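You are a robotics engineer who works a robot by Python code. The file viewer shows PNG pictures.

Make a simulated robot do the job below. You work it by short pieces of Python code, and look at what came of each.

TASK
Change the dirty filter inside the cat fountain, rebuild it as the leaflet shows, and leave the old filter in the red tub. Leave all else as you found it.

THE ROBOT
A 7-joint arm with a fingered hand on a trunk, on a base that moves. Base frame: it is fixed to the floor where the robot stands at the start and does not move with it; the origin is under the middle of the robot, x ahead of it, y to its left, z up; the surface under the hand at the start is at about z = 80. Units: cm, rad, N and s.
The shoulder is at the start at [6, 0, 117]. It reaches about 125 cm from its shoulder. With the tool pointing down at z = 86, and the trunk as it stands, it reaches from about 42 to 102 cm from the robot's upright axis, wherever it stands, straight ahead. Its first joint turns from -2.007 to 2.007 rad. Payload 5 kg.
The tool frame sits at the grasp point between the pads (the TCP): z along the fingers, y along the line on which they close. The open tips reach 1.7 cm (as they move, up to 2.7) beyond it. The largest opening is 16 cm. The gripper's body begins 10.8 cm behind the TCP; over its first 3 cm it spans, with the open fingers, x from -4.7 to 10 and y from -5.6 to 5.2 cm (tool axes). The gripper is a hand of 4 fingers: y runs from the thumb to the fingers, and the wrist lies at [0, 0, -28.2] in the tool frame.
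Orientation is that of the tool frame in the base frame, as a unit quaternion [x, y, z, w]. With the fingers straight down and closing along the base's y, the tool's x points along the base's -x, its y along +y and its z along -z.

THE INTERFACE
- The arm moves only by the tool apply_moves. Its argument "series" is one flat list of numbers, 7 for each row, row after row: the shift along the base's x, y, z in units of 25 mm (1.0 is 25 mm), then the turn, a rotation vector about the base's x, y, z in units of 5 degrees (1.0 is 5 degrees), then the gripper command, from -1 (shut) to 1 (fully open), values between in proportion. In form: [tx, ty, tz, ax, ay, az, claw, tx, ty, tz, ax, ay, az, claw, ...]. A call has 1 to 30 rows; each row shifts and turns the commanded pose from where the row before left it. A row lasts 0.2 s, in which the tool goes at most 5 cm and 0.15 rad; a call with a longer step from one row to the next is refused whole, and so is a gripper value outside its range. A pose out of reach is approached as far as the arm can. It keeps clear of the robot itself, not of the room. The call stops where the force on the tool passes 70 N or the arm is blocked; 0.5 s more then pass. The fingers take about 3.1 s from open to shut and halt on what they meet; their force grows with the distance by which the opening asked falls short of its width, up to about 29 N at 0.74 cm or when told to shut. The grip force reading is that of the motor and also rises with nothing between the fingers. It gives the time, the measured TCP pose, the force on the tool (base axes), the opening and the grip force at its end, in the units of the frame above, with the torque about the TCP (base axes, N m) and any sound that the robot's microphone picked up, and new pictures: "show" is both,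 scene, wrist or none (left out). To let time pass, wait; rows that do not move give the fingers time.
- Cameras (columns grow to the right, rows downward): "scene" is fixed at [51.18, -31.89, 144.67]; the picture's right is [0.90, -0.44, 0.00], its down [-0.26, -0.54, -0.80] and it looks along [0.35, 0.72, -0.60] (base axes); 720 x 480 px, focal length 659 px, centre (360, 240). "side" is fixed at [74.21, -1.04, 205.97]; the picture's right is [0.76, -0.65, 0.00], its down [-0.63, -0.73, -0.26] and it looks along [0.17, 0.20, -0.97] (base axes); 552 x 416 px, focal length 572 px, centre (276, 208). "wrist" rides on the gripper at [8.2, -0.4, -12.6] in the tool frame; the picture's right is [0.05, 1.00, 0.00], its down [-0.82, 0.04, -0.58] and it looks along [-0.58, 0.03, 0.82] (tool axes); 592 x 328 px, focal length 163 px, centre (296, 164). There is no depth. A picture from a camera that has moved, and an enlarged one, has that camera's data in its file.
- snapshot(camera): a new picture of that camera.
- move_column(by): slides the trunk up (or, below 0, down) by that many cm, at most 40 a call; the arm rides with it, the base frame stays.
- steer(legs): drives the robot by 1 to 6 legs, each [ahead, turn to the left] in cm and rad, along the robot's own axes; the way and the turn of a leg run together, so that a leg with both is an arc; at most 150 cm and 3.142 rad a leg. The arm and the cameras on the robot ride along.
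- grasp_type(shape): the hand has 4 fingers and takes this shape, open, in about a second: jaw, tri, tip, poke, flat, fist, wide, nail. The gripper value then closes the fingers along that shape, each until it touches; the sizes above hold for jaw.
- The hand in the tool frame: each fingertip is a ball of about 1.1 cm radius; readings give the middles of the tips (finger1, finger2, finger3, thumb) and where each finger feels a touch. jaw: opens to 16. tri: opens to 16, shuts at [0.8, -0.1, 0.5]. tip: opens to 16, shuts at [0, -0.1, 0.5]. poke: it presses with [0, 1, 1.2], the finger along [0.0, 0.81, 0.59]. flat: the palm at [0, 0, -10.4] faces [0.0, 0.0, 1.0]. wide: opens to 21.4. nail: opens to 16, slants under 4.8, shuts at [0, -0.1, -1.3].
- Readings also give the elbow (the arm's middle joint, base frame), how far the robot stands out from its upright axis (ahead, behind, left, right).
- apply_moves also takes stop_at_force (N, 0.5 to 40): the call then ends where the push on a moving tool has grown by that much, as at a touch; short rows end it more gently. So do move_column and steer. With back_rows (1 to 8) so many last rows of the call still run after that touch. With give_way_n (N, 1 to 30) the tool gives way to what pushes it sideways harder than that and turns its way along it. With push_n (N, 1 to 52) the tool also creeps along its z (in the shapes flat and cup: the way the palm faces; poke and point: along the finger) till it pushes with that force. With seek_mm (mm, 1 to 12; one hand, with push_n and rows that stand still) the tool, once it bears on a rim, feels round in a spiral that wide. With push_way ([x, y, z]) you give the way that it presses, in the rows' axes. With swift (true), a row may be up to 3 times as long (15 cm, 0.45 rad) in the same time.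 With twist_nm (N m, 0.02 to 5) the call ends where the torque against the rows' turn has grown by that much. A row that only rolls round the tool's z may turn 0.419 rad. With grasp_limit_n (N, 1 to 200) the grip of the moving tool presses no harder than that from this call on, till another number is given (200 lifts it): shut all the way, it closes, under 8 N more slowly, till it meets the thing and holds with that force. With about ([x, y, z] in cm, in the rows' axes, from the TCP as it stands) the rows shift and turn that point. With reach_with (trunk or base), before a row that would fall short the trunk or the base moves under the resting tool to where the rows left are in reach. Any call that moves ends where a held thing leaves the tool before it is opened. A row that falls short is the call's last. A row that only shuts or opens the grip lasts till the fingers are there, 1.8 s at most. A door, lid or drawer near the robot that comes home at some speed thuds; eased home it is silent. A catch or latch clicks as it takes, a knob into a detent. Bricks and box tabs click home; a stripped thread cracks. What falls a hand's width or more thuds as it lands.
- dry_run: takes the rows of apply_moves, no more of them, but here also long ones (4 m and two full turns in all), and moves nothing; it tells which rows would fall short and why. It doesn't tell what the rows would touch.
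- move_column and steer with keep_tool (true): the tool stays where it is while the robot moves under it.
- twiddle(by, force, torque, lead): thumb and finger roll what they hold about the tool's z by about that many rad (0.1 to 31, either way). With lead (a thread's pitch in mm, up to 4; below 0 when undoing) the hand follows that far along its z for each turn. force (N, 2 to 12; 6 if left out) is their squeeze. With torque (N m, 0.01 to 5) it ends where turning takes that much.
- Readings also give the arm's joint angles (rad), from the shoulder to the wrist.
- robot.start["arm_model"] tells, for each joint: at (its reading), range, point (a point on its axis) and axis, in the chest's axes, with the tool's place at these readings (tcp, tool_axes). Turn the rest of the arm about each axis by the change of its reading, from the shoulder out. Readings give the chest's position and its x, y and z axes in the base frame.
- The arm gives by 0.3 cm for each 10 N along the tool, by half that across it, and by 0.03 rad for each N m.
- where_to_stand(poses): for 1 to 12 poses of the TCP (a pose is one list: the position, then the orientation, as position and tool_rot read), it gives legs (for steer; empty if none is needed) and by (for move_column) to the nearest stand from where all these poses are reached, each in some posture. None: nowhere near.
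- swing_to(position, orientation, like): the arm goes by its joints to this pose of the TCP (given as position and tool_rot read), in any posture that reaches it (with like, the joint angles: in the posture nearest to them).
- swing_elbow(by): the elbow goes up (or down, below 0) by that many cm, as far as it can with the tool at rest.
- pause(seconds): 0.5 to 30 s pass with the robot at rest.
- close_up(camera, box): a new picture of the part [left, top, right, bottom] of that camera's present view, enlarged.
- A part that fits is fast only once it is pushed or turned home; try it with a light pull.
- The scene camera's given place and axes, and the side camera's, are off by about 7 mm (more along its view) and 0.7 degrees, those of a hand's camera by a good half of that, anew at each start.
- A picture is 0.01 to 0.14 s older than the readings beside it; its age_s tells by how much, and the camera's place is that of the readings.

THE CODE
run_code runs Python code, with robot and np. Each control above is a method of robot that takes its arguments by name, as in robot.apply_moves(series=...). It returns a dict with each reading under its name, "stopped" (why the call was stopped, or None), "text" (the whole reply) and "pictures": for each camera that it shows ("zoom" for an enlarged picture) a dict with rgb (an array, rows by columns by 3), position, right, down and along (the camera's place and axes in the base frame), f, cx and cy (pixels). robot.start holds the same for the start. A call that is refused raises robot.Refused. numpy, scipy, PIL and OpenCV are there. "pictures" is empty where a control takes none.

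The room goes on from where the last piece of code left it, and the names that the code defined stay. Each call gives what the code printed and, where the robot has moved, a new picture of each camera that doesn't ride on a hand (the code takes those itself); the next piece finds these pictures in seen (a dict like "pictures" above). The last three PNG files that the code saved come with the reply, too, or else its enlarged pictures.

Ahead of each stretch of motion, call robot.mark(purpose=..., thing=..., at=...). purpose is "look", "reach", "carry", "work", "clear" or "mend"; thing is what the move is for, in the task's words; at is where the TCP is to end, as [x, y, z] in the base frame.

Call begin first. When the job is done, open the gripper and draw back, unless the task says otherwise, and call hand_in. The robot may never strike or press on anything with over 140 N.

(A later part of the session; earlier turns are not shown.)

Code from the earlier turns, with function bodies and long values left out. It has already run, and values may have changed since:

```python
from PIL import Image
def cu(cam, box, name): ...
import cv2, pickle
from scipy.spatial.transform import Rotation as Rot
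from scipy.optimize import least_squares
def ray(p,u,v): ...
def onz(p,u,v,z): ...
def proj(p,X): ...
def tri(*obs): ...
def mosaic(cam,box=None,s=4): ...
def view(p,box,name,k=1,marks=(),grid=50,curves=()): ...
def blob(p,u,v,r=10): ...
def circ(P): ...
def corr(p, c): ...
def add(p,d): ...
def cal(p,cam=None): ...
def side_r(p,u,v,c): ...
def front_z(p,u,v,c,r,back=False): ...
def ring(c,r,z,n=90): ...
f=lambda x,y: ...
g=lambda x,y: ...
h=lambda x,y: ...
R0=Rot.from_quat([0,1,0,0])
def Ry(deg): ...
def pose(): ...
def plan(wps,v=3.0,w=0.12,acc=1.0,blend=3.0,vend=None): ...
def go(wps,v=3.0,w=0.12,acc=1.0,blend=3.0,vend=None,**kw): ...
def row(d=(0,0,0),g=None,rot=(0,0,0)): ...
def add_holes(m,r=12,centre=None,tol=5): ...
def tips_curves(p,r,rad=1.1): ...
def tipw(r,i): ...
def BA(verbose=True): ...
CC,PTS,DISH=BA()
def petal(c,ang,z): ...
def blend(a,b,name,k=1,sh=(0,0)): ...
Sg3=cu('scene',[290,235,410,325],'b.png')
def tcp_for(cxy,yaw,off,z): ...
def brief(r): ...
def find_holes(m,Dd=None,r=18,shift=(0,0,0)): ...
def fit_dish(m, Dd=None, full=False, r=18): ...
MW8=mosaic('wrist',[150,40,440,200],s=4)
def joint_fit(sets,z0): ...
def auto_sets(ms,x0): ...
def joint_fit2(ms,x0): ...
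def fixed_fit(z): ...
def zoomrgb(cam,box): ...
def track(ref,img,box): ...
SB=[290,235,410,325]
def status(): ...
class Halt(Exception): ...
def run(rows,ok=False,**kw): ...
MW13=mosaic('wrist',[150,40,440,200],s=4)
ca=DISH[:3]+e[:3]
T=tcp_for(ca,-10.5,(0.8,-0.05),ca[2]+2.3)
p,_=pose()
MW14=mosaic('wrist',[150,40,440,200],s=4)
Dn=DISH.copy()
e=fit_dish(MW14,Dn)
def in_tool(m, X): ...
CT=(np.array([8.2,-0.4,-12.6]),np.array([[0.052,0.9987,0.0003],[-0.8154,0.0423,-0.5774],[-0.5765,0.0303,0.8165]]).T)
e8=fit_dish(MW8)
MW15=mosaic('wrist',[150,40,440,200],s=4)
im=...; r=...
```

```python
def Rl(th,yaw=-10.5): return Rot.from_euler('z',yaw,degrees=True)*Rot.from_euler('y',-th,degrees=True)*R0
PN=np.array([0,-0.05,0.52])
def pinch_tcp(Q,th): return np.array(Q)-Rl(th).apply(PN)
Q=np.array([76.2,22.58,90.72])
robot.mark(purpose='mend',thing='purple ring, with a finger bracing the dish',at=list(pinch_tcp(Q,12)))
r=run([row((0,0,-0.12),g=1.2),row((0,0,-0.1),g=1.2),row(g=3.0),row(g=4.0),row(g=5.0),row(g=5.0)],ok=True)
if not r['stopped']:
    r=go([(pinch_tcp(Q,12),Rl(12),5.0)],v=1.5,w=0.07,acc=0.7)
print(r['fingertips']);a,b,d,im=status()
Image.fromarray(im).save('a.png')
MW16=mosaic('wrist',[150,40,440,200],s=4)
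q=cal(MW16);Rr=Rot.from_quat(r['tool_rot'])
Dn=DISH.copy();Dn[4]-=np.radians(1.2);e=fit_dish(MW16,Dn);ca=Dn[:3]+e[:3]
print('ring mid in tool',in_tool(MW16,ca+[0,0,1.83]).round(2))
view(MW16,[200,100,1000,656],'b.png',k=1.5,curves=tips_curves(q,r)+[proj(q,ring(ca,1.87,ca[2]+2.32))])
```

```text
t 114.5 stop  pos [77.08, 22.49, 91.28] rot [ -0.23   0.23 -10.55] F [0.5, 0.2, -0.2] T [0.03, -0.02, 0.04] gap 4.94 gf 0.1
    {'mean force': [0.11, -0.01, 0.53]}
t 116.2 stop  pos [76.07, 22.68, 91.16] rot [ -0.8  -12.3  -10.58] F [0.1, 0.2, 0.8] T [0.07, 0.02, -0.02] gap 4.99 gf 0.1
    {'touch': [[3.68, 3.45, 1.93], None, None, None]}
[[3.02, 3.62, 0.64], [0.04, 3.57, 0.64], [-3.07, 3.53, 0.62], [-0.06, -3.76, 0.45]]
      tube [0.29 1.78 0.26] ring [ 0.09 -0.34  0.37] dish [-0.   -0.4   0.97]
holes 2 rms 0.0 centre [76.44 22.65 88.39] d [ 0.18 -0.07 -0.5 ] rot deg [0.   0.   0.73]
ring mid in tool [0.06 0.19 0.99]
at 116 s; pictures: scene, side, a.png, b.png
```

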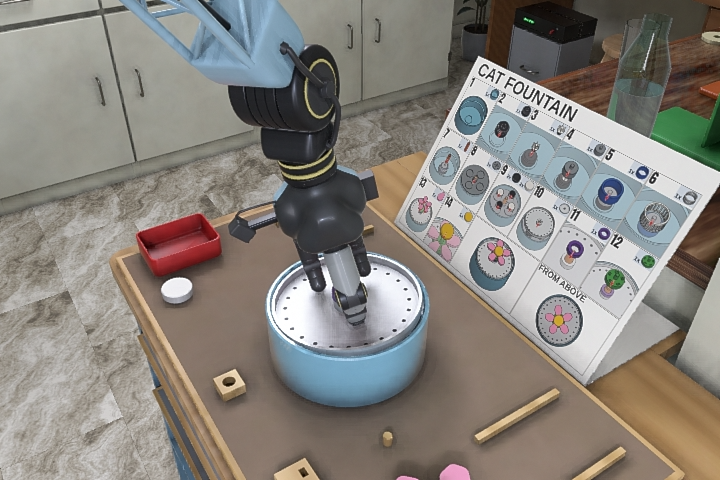

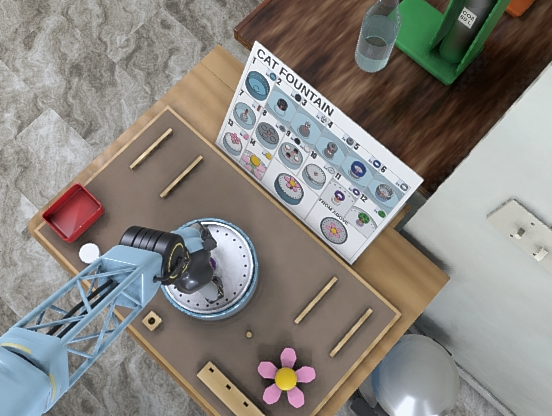

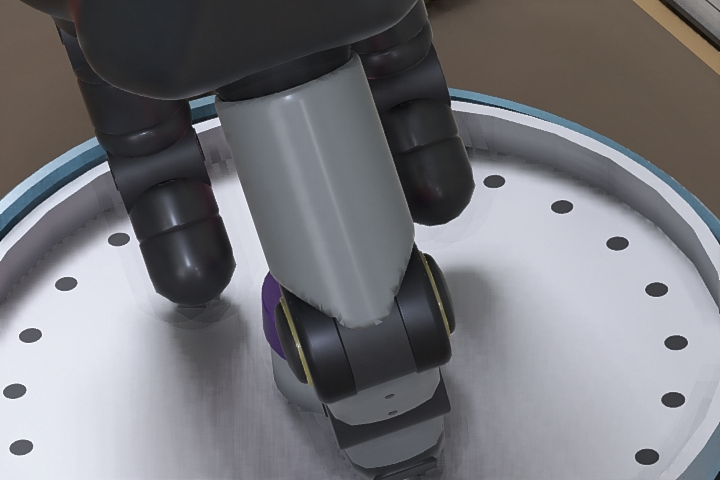

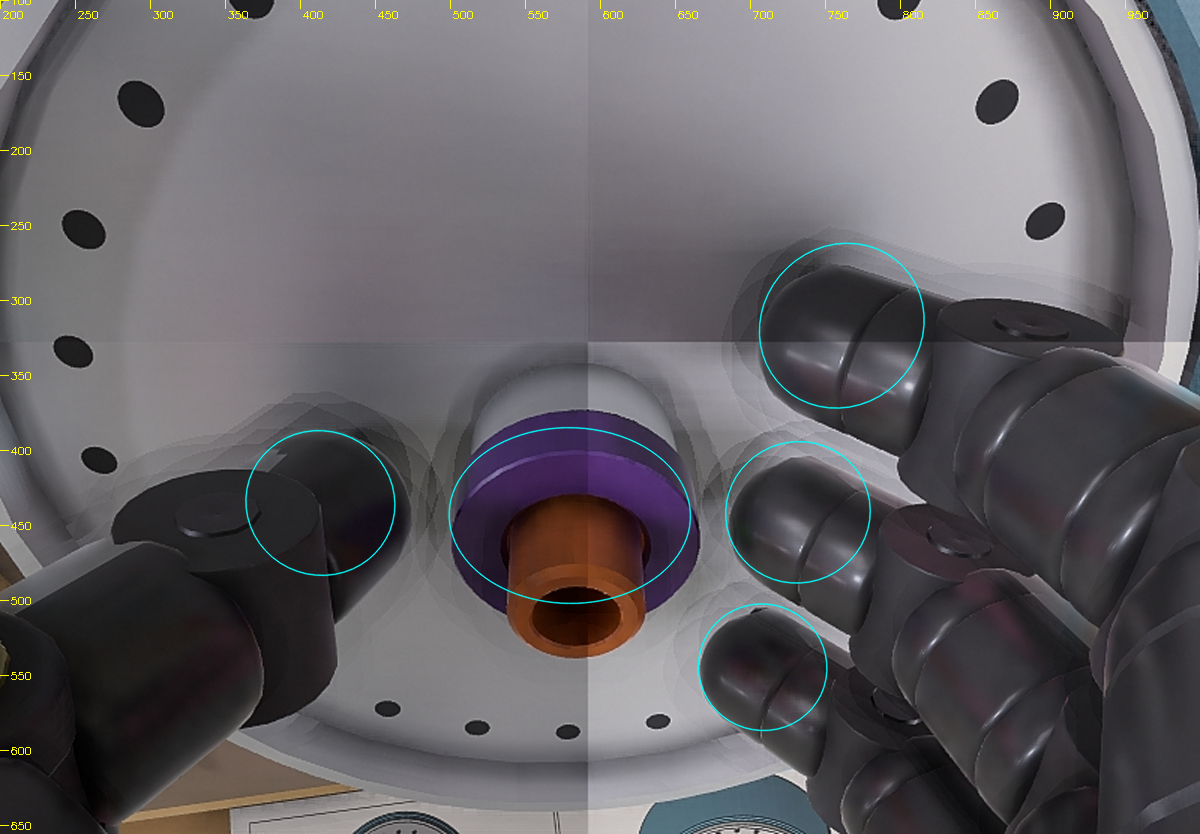

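```python
def fit_dish_w(m,Dd,r=20):
    # robust: detect dark blobs, match to the hole ring by search, then fit the full pose
    g=m['rgb'].astype(np.float32).mean(2);bg=cv2.medianBlur(g.astype(np.uint8),61).astype(np.float32)
    msk=((g<bg*0.62)&(bg>70)).astype(np.uint8);n,lab,st,ce=cv2.connectedComponentsWithStats(msk);B=[]
    for i in range(1,n):
        x,y,w,h,A=st[i]
        if 60<A<1200 and 0.7<A/(w*h)<0.86 and 0.45<w/h<2.2 and x>0 and y>0 and x+w<g.shape[1] and y+h<g.shape[0]: B.append(ce[i]+.5)
    B=np.array(B);q=cal(m);a=Dd[4]+np.radians(15)*np.arange(24);L=np.c_[Dd[3]*np.cos(a),Dd[3]*np.sin(a),0*a];x=np.zeros(6)
    pr=lambda x:proj(q,Rot.from_rotvec(x[3:]).apply(L)+Dd[:3]+x[:3])
    for tol in (32,15,5,2):
        Dm=np.linalg.norm(B[:,None]-pr(x)[None],axis=2);k=Dm.argmin(1);ok=Dm.min(1)<tol
        s=least_squares(lambda x:(pr(x)[k[ok]]-B[ok]).ravel(),x,loss='soft_l1');x=s.x
    print('   holes',ok.sum(),'rms',np.sqrt((s.fun**2).mean()).round(2),'centre',(Dd[:3]+x[:3]).round(2),'rot',np.degrees(x[3:]).round(2))
    return x
e=fit_dish_w(MW16,Dn);ca=Dn[:3]+e[:3];print('ring mid in tool',in_tool(MW16,ca+[0,0,1.83]).round(2))
r=run([row((0,-0.05,0.08),g=4.3),row(g=3.5),row(g=2.6),row(g=2.2),row(g=2.2),row(g=2.2),row(g=2.2)],grasp_limit_n=14)
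print(r['fingertips'])
def wv(name='b.png',box=(300,220,900,600),k=2):
    m=mosaic('wrist',[150,40,440,200],s=4);view(m,box,name,k=k);return m
MW17=wv();e=fit_dish_w(MW17,Dn)
Image.fromarray(zoomrgb('scene',SB)).save('a.png')
```

```text
holes 15 rms 0.04 centre [76.45 22.69 88.94] rot [-3.71 -2.3   0.76]
ring mid in tool [-0.06  0.23  0.46]
t 118.2 stop  pos [76.19, 22.49, 91.32] rot [ -0.92 -12.3  -10.58] F [-0.9, -1.9, 3.2] T [0.04, 0.0, -0.05] gap 3.0 gf 13.8
    {'mean force': [-0.26, -0.97, 1.61], 'touch': [[3.7, 2.08, 1.79], [-0.03, 2.18, 0.72], None, [-0.02, -1.41, 0.22]]}
[[3.01, 2.35, 0.51], [0.07, 3.04, 0.63], [-3.02, 1.95, 0.45], [-0.02, -2.37, 0.31]]
   holes 15 rms 0.05 centre [76.45 22.81 88.79] rot [-1.44 -1.09  3.22]
at 118 s; pictures: scene, side, b.png, a.png
```

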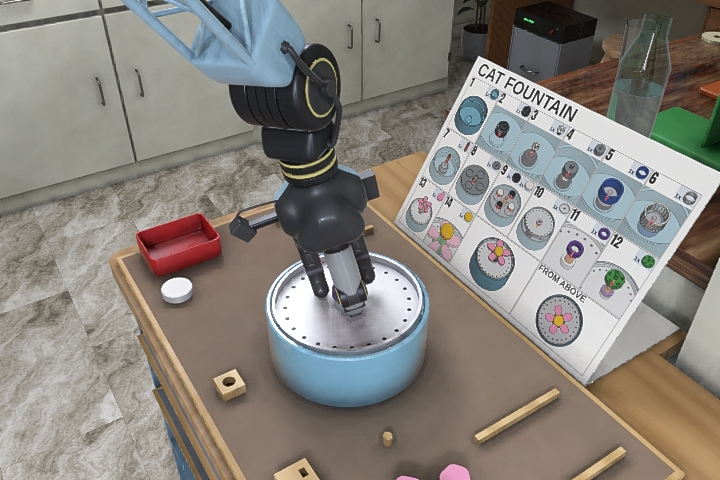

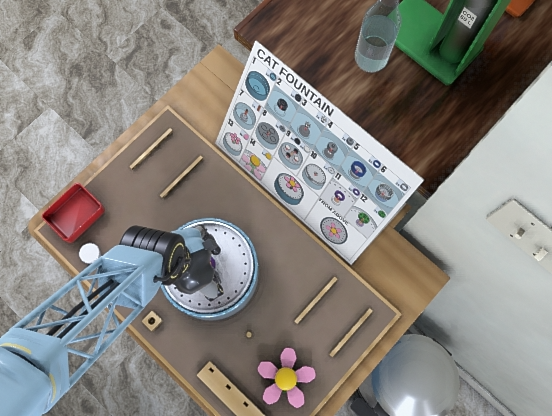

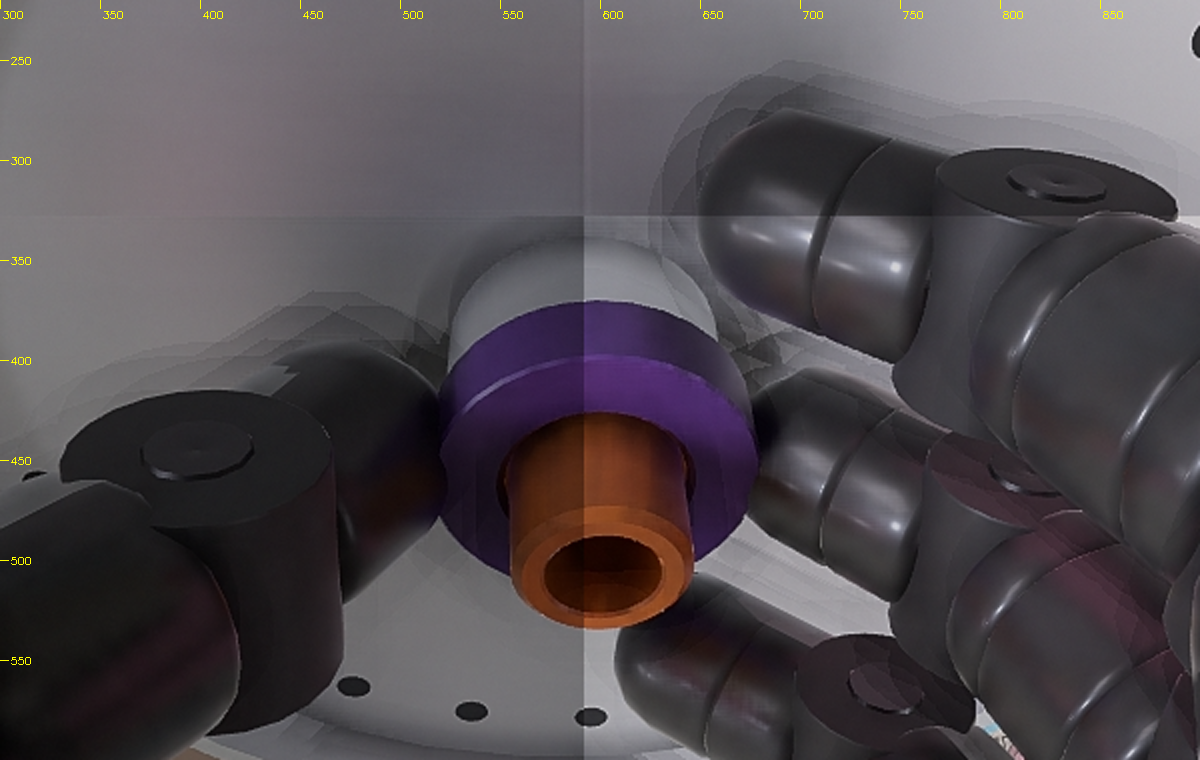

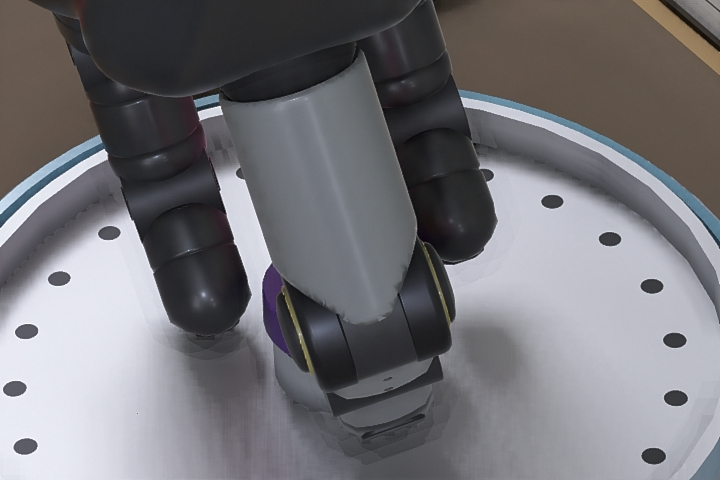

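```python
AX=np.array([0.182,0.983,0.0])
def lever(dth,dz,n=1,lat=(0,0),**kw):
    _,R=pose()
    rows=[row((lat[0]/n,lat[1]/n,dz/n),rot=-AX*dth/n)]*n+[row()]*3
    return run(rows,about=[float(v) for v in R.apply(PN)],**kw)
def pq():
    p,R=pose();return (p+R.apply(PN)).round(2)
robot.mark(purpose='work',thing='purple ring, with a finger bracing the dish',at=[76.0,22.5,91.9])
r=lever(7,0.15,n=4,ok=True);print(pq())
for i in range(5):
    Fz=r['mean force'][2]
    if r.get('heard') or r['stopped']: break
    r=lever(2,float(np.clip(0.08+(Fz-5)*0.02,0,0.2)),ok=True);print(pq())
MW18=wv();e=fit_dish_w(MW18,Dn)
Image.fromarray(zoomrgb('scene',SB)).save('a.png')
```

```text
t 119.7 stop  pos [75.99, 22.48, 91.5] rot [ -1.38 -18.79 -10.72] F [-1.3, -1.1, 4.0] T [0.12, 0.17, 0.0] gap 2.74 gf 13.9
    {'mean force': [-0.32, -1.07, 3.82], 'touch': [[3.73, 1.94, 1.75], [-0.02, 2.2, 0.68], None, [-0.03, -1.46, 0.41]]}
[76.15 22.4  91.01]
t 120.7 stop  pos [75.86, 22.54, 91.52] rot [ -1.38 -20.89 -10.62] F [-0.6, -0.4, 4.3] T [0.22, 0.22, 0.0] gap 2.73 gf 13.8
    {'mean force': [-0.55, -0.1, 4.46], 'touch': [[3.78, 1.85, 1.7], [-0.03, 2.3, 0.68], None, [-0.09, -1.38, 0.43]]}
[76.03 22.46 91.03]
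t 121.6 stop  pos [76.08, 22.56, 91.73] rot [ -1.62 -22.65 -10.51] F [-1.8, -0.7, 5.0] T [0.36, 0.36, 0.02] gap 2.67 gf 14.0
    {'mean force': [-1.07, -0.33, 3.9], 'touch': [[3.67, 1.99, 1.69], [0.02, 2.19, 0.74], None, [0.03, -1.4, 0.37]]}
[76.27 22.48 91.25]
t 122.5 stop  pos [76.03, 22.64, 91.87] rot [ -1.85 -24.99 -10.3 ] F [-3.3, 0.3, 7.8] T [0.19, 0.21, 0.05] gap 2.73 gf 14.0
    {'mean force': [-1.08, -0.56, 6.37], 'touch': [[3.75, 1.92, 1.7], [-0.01, 2.29, 0.78], None, [0.04, -1.4, 0.4]], 'heard': 'pop'}
[76.24 22.55 91.4 ]
   holes 14 rms 0.06 centre [76.54 22.94 89.02] rot [-3.38 -4.28  1.97]
at 123 s; pictures: scene, side, b.png, a.png
```

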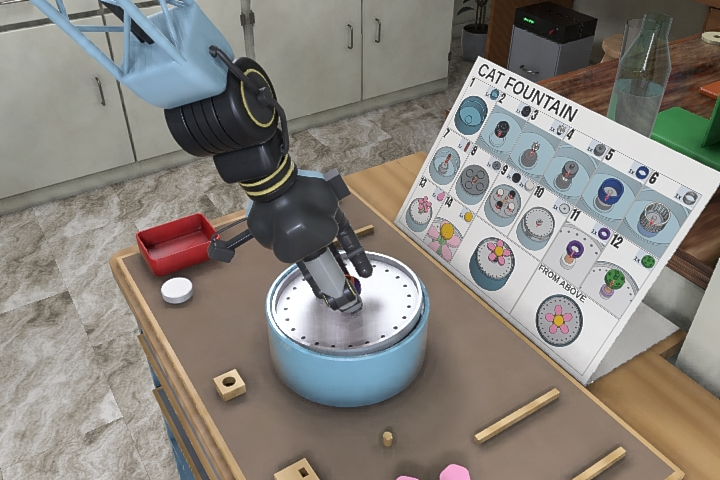

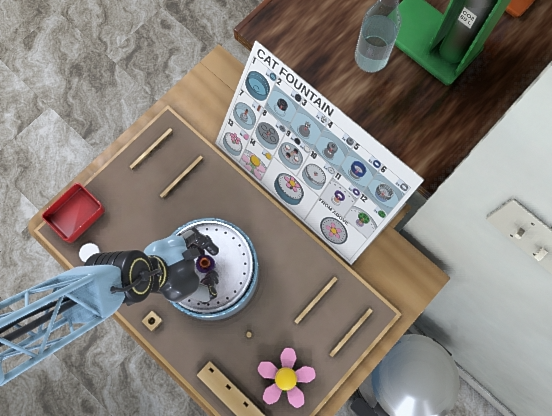

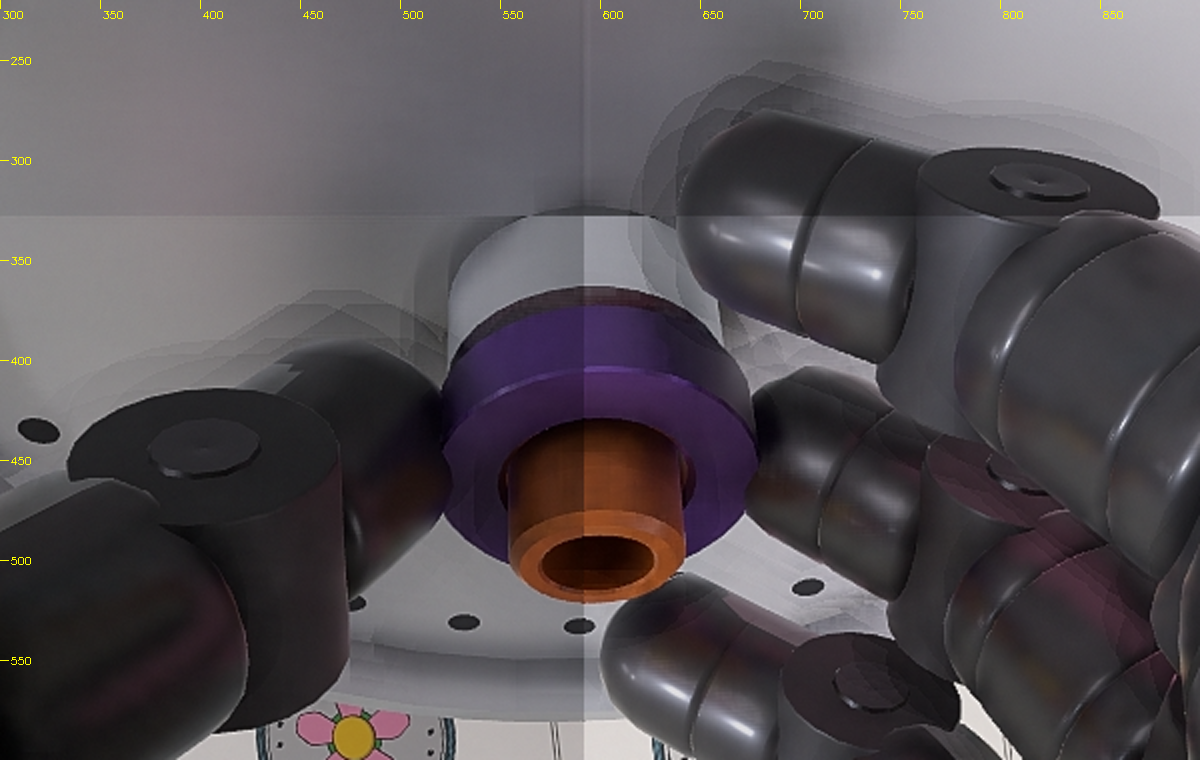

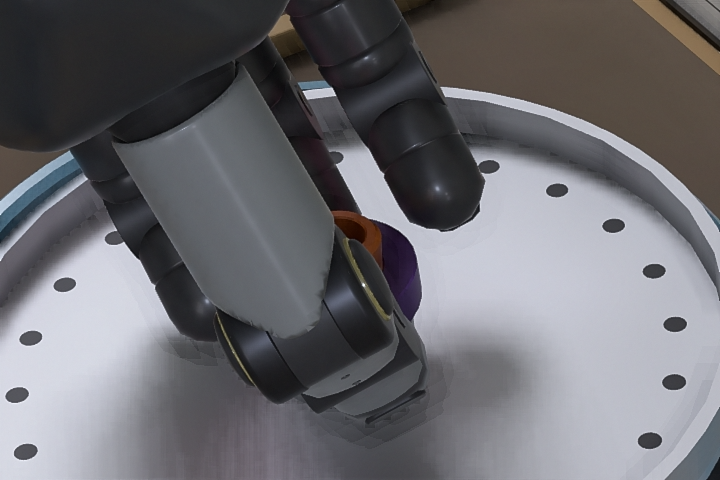

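```python
robot.mark(purpose='carry',thing='purple ring',at=[60.2,22.9,83.5])
_,R=pose()
rows=[row((0.01,-0.03,0.12),rot=AX*1.5),row((0,-0.03,0.1),rot=AX*3)]+[row((0,-0.01,0.0),rot=AX*4)]*4+[row(rot=AX*3),row(rot=AX*1.5)]+[row()]*2
r=run(rows,about=[float(v) for v in R.apply(PN)],ok=True);print(pq())
MW18=wv();e=fit_dish_w(MW18,Dn)
a,b,d,im=status();Image.fromarray(im).save('a.png')
```

```text
t 124.7 stop  pos [76.25, 22.51, 91.79] rot [  0.    -0.23 -10.67] F [0.7, 0.0, -1.0] T [0.01, 0.01, 0.01] gap 2.65 gf 13.5
    {'mean force': [0.08, -0.08, 0.04], 'touch': [None, [0.08, 2.27, 0.76], None, [0.0, -1.4, 0.41]]}
[76.24 22.46 91.27]
   holes 15 rms 0.09 centre [76.27 22.85 88.77] rot [-0.1  -0.06  0.99]
      tube [-0.14  0.32  0.42] ring [-0.26  0.42  0.44] dish [-0.02  0.14  0.99]
at 125 s; pictures: scene, side, b.png, a.png
```

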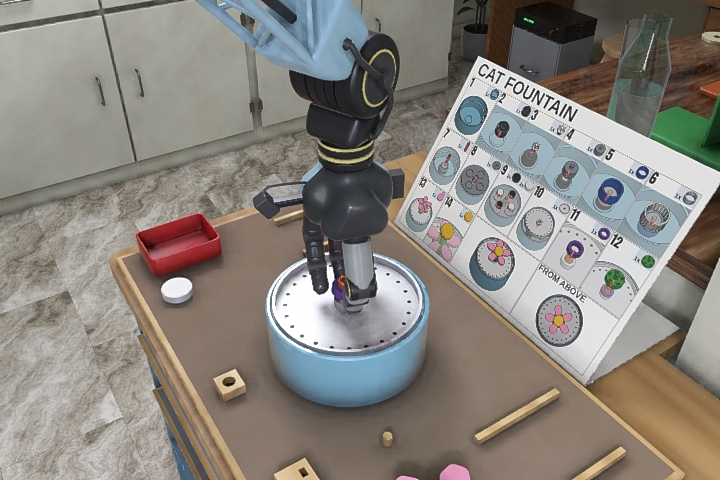

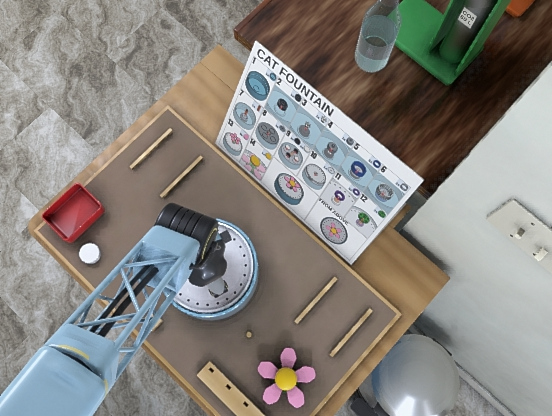

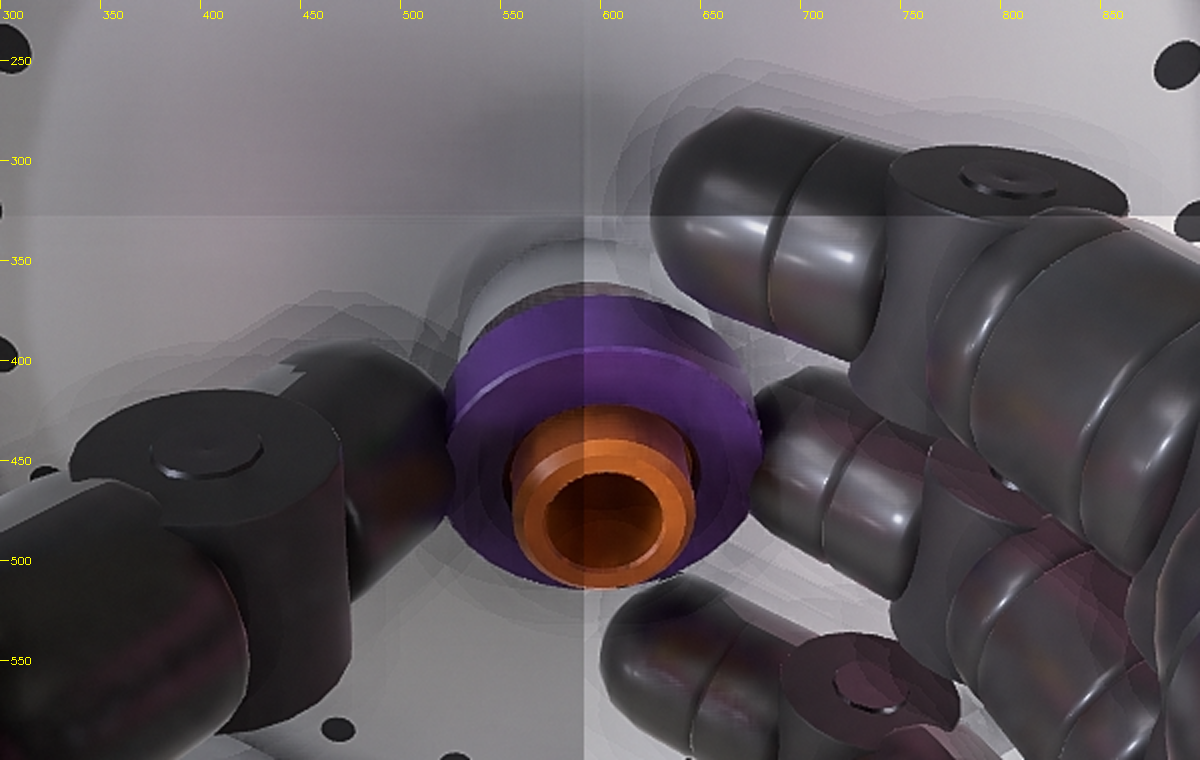

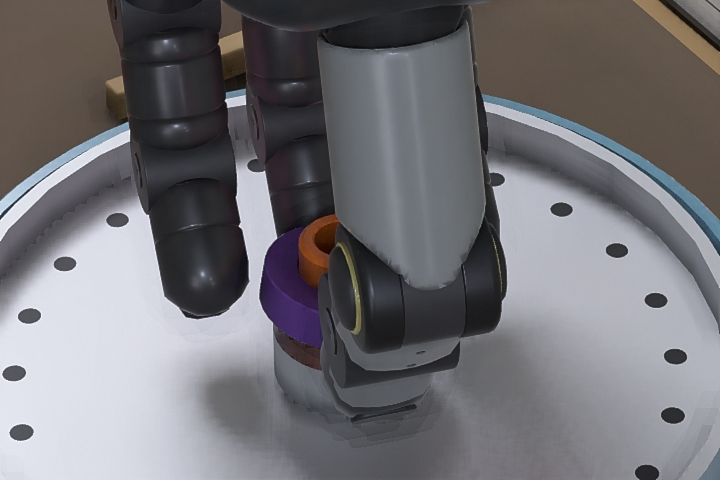

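```python
_,R=pose()
rows=[row((0,-0.03,0.03),rot=-AX*2),row((0,-0.03,0.06),rot=-AX*3.5),row((0,-0.03,0.12),rot=-AX*3),row((0,0,0.25),rot=-AX*1.5)]+[row((0,0,d)) for d in (0.35,0.45,0.5,0.5,0.4)]
r=run(rows,about=[float(v) for v in R.apply(PN)],stop_at_force=2.5);print(pq())
MW19=wv();e=fit_dish_w(MW19,Dn)
a,b,d,im=status();Image.fromarray(im).save('a.png')
```

```text
t 127.0 stop  pos [76.16, 22.41, 94.56] rot [ -0.92 -10.34 -10.34] F [0.2, 0.3, -0.6] T [0.05, 0.0, -0.02] gap 2.65 gf 14.0
    {'touch': [None, [-0.02, 2.37, 0.67], None, [0.03, -1.45, 0.44]]}
[76.24 22.34 94.05]
   holes 11 rms 0.04 centre [76.31 22.79 88.84] rot [0.02 0.   0.84]
      tube [0.08 0.08 0.67] ring [0.32 0.62 0.51] dish [-0.02  0.14  0.99]
at 127 s; pictures: scene, side, b.png, a.png
```

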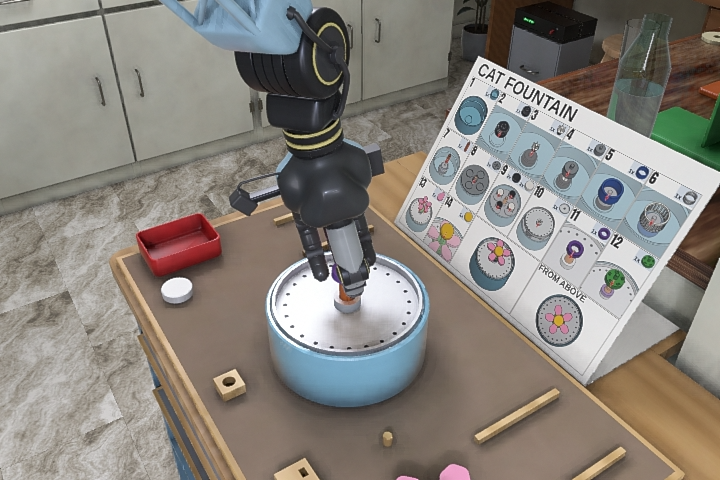

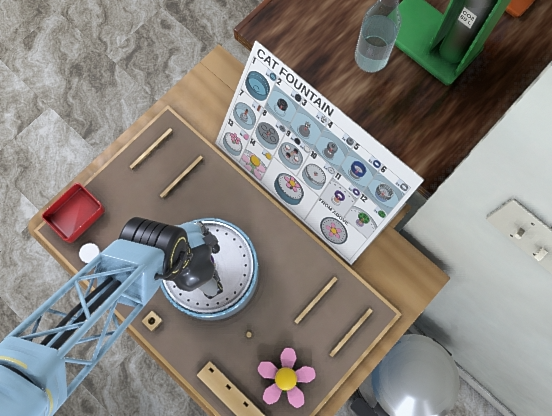

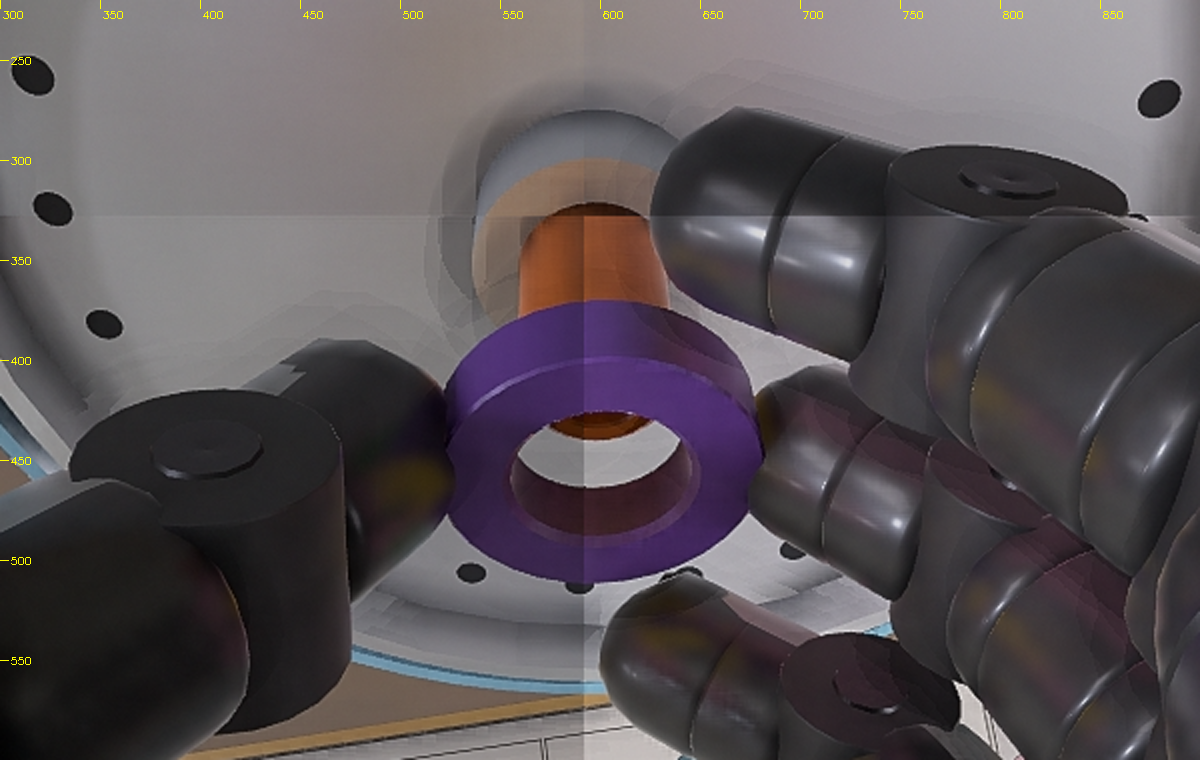

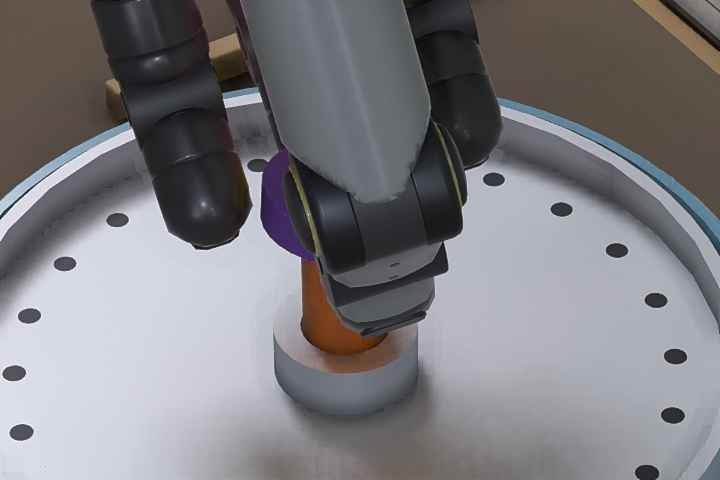

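```python
RINGT=np.array([0.1,0.4,0.5])
Bk=np.array([PTS['bH'][0]+0.05,PTS['bH'][1]+0.05,82.33])
Tb=Bk+[0,0,0.5]-Rl(6.5).apply(RINGT);print(Tb)
robot.mark(purpose='carry',thing='purple ring',at=list(Tb))
r=go([([74.5,22.4,95.2],Rl(9.5)),([Tb[0]+0.3,Tb[1],94.5],Rl(7)),(Tb+[0,0,1.2],Rl(6.5))],v=3.0,acc=0.8,blend=5,vend=0.5)
MW20=wv(box=(300,150,900,600));q=cal(MW20)
view(MW20,(300,150,900,600),'b.png',k=2,curves=[proj(q,np.array([PTS[k] for k in('bA','bB','bC','bD','bA')])+[0.05,0.05,-0.11])])
cu('scene',[185,330,305,420],'a.png');
```

```text
[60.19814839 22.41058285 83.33810625]
t 130.0 stop  pos [60.09, 22.45, 84.5] rot [ -0.57  -6.43 -10.68] F [0.4, -0.3, 0.6] T [-0.02, 0.01, 0.02] gap 2.62 gf 14.1
    {'touch': [None, [0.07, 2.37, 0.68], None, [0.01, -1.39, 0.46]]}
a.png (480, 720, 3) 3516.8 973.3 -480.0
at 130 s; pictures: scene, side, b.png, a.png
```

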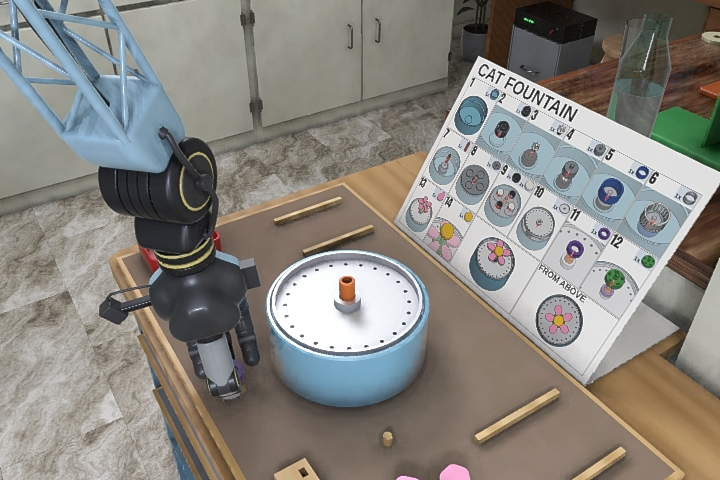

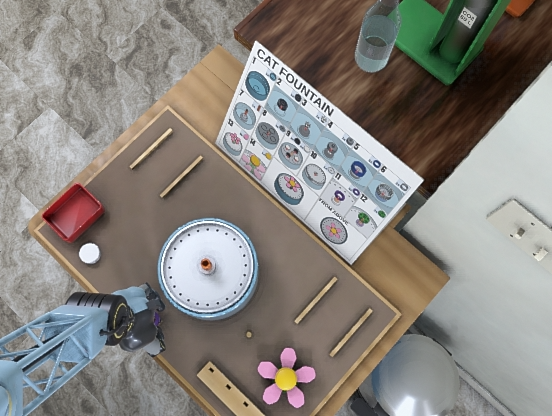

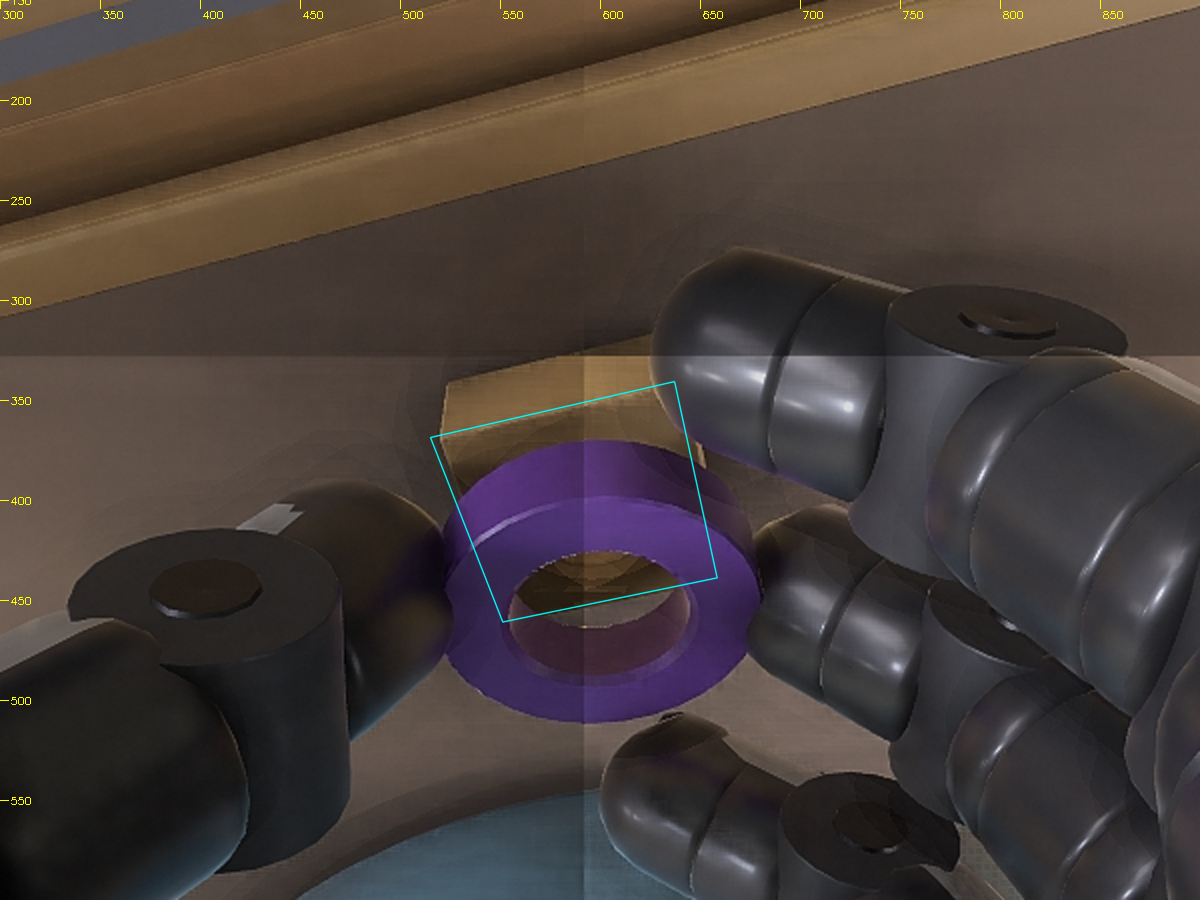

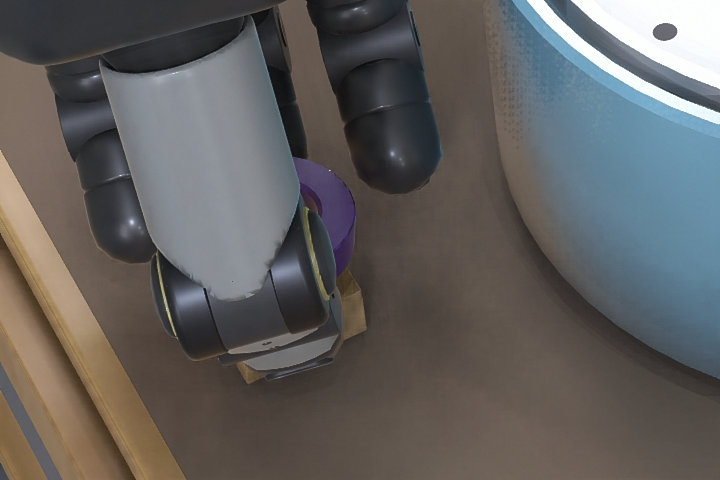

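```python
St=cu('scene',SB,'c.png');J=fixed_fit(88.9)
print('tube',np.array(track(Sg3['rgb'],St['rgb'],(310,228,362,275))))
r=run([row((0.06,0.05,-0.3))]*2+[row((0,0,-0.2))]*5,stop_at_force=2.0)
RB=r
MW21=wv(box=(300,150,900,600))
```

```text
c.png (480, 720, 3) 3516.8 413.3 26.7
n [22, 24] [76.287 22.882 88.888] [-0.11  0.05 -0.29] rms 0.12
tube [-0.05  0.26  0.94]
t 131.6 stop stopped in row 6: the force on the tool changed by as much as was aske pos [60.31, 22.37, 83.42] rot [ -0.57  -6.43 -10.68] F [0.3, 0.3, 0.7] T [0.02, -0.02, -0.01] gap 2.63 gf 14.5
    {'touch': [None, [0.02, 2.28, 0.6], None, [-0.07, -1.42, 0.38]]}
at 132 s; pictures: scene, side, c.png, b.png
```

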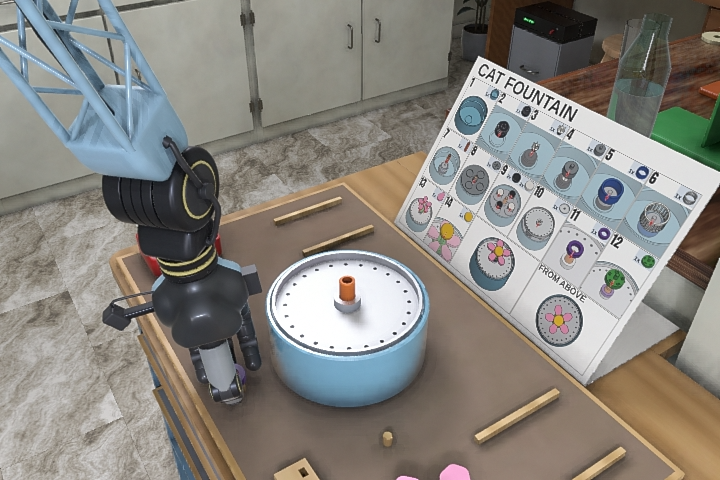

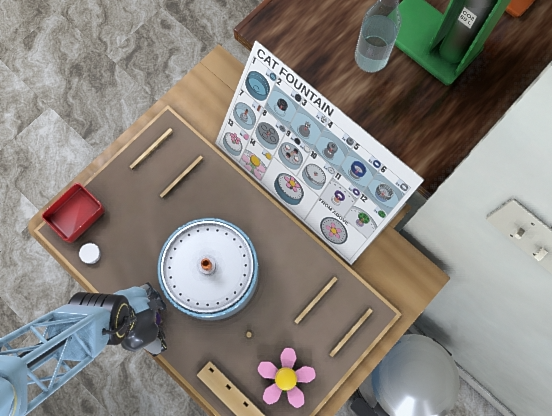

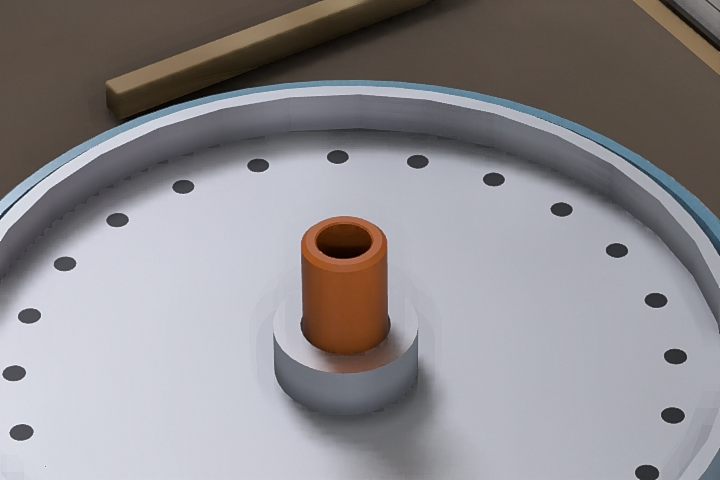

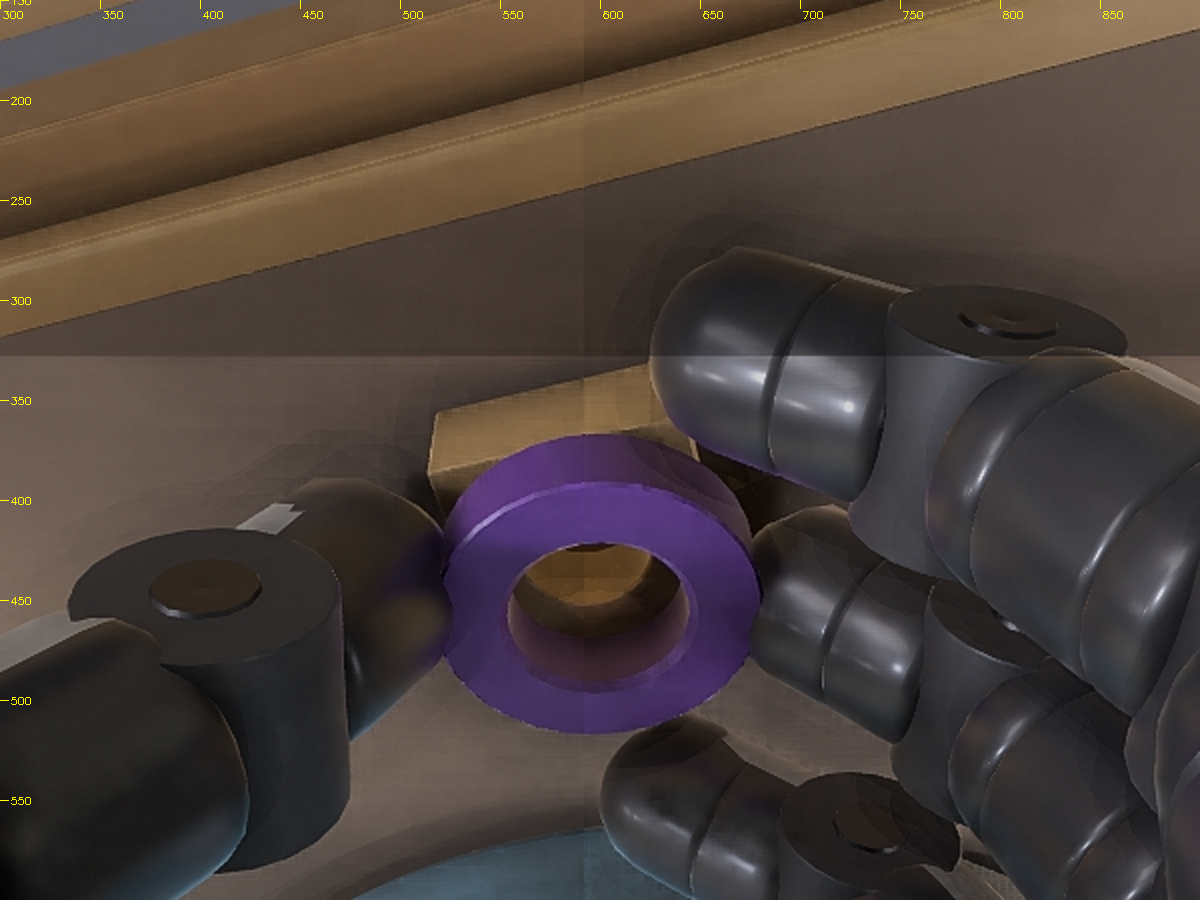

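```python
robot.mark(purpose='clear',thing='purple ring',at=[60.3,22.4,90])
r=run([row(g=3.4),row(g=4.2),row((0,0,0.2),g=5.0),row((0,0,0.4),g=5.0)],ok=True)
cd=np.array([J[0]+0.05,J[1]+0.0,88.77])
T=tcp_for(cd,-10.5,(0.9,0.0),92.6);print(T)
robot.mark(purpose='reach',thing='dish',at=[T[0],T[1],90.7])
p,_=pose()
r=go([([p[0],p[1],95.5],Rl(4),5.0),([T[0]-0.3,T[1],96.8],Rl(0),5.0),(T,Rl(0),5.0)],v=3.0,acc=0.9,blend=4,vend=0.6)
MW22=wv();e=fit_dish_w(MW22,DISH);ca=DISH[:3]+e[:3];print('boss in tool',in_tool(MW22,ca).round(2))
cu('scene',[185,330,305,420],'a.png');
```

```text
t 133.9 stop  pos [60.3, 22.39, 84.01] rot [ -0.57  -6.43 -10.68] F [0.1, -0.2, 0.3] T [0.04, 0.03, 0.01] gap 5.08 gf 0.0
[77.22228037 22.71840822 92.6       ]
t 137.2 stop  pos [77.26, 22.84, 92.72] rot [ -0.11   0.11 -10.55] F [0.6, 0.1, -0.9] T [0.01, 0.0, 0.02] gap 5.07 gf 0.0
   holes 13 rms 0.05 centre [76.47 22.9  88.92] rot [ 0.1   0.02 -0.38]
boss in tool [0.92 0.09 3.85]
a.png (480, 720, 3) 3516.8 973.3 -480.0
at 137 s; pictures: scene, side, b.png, a.png
```

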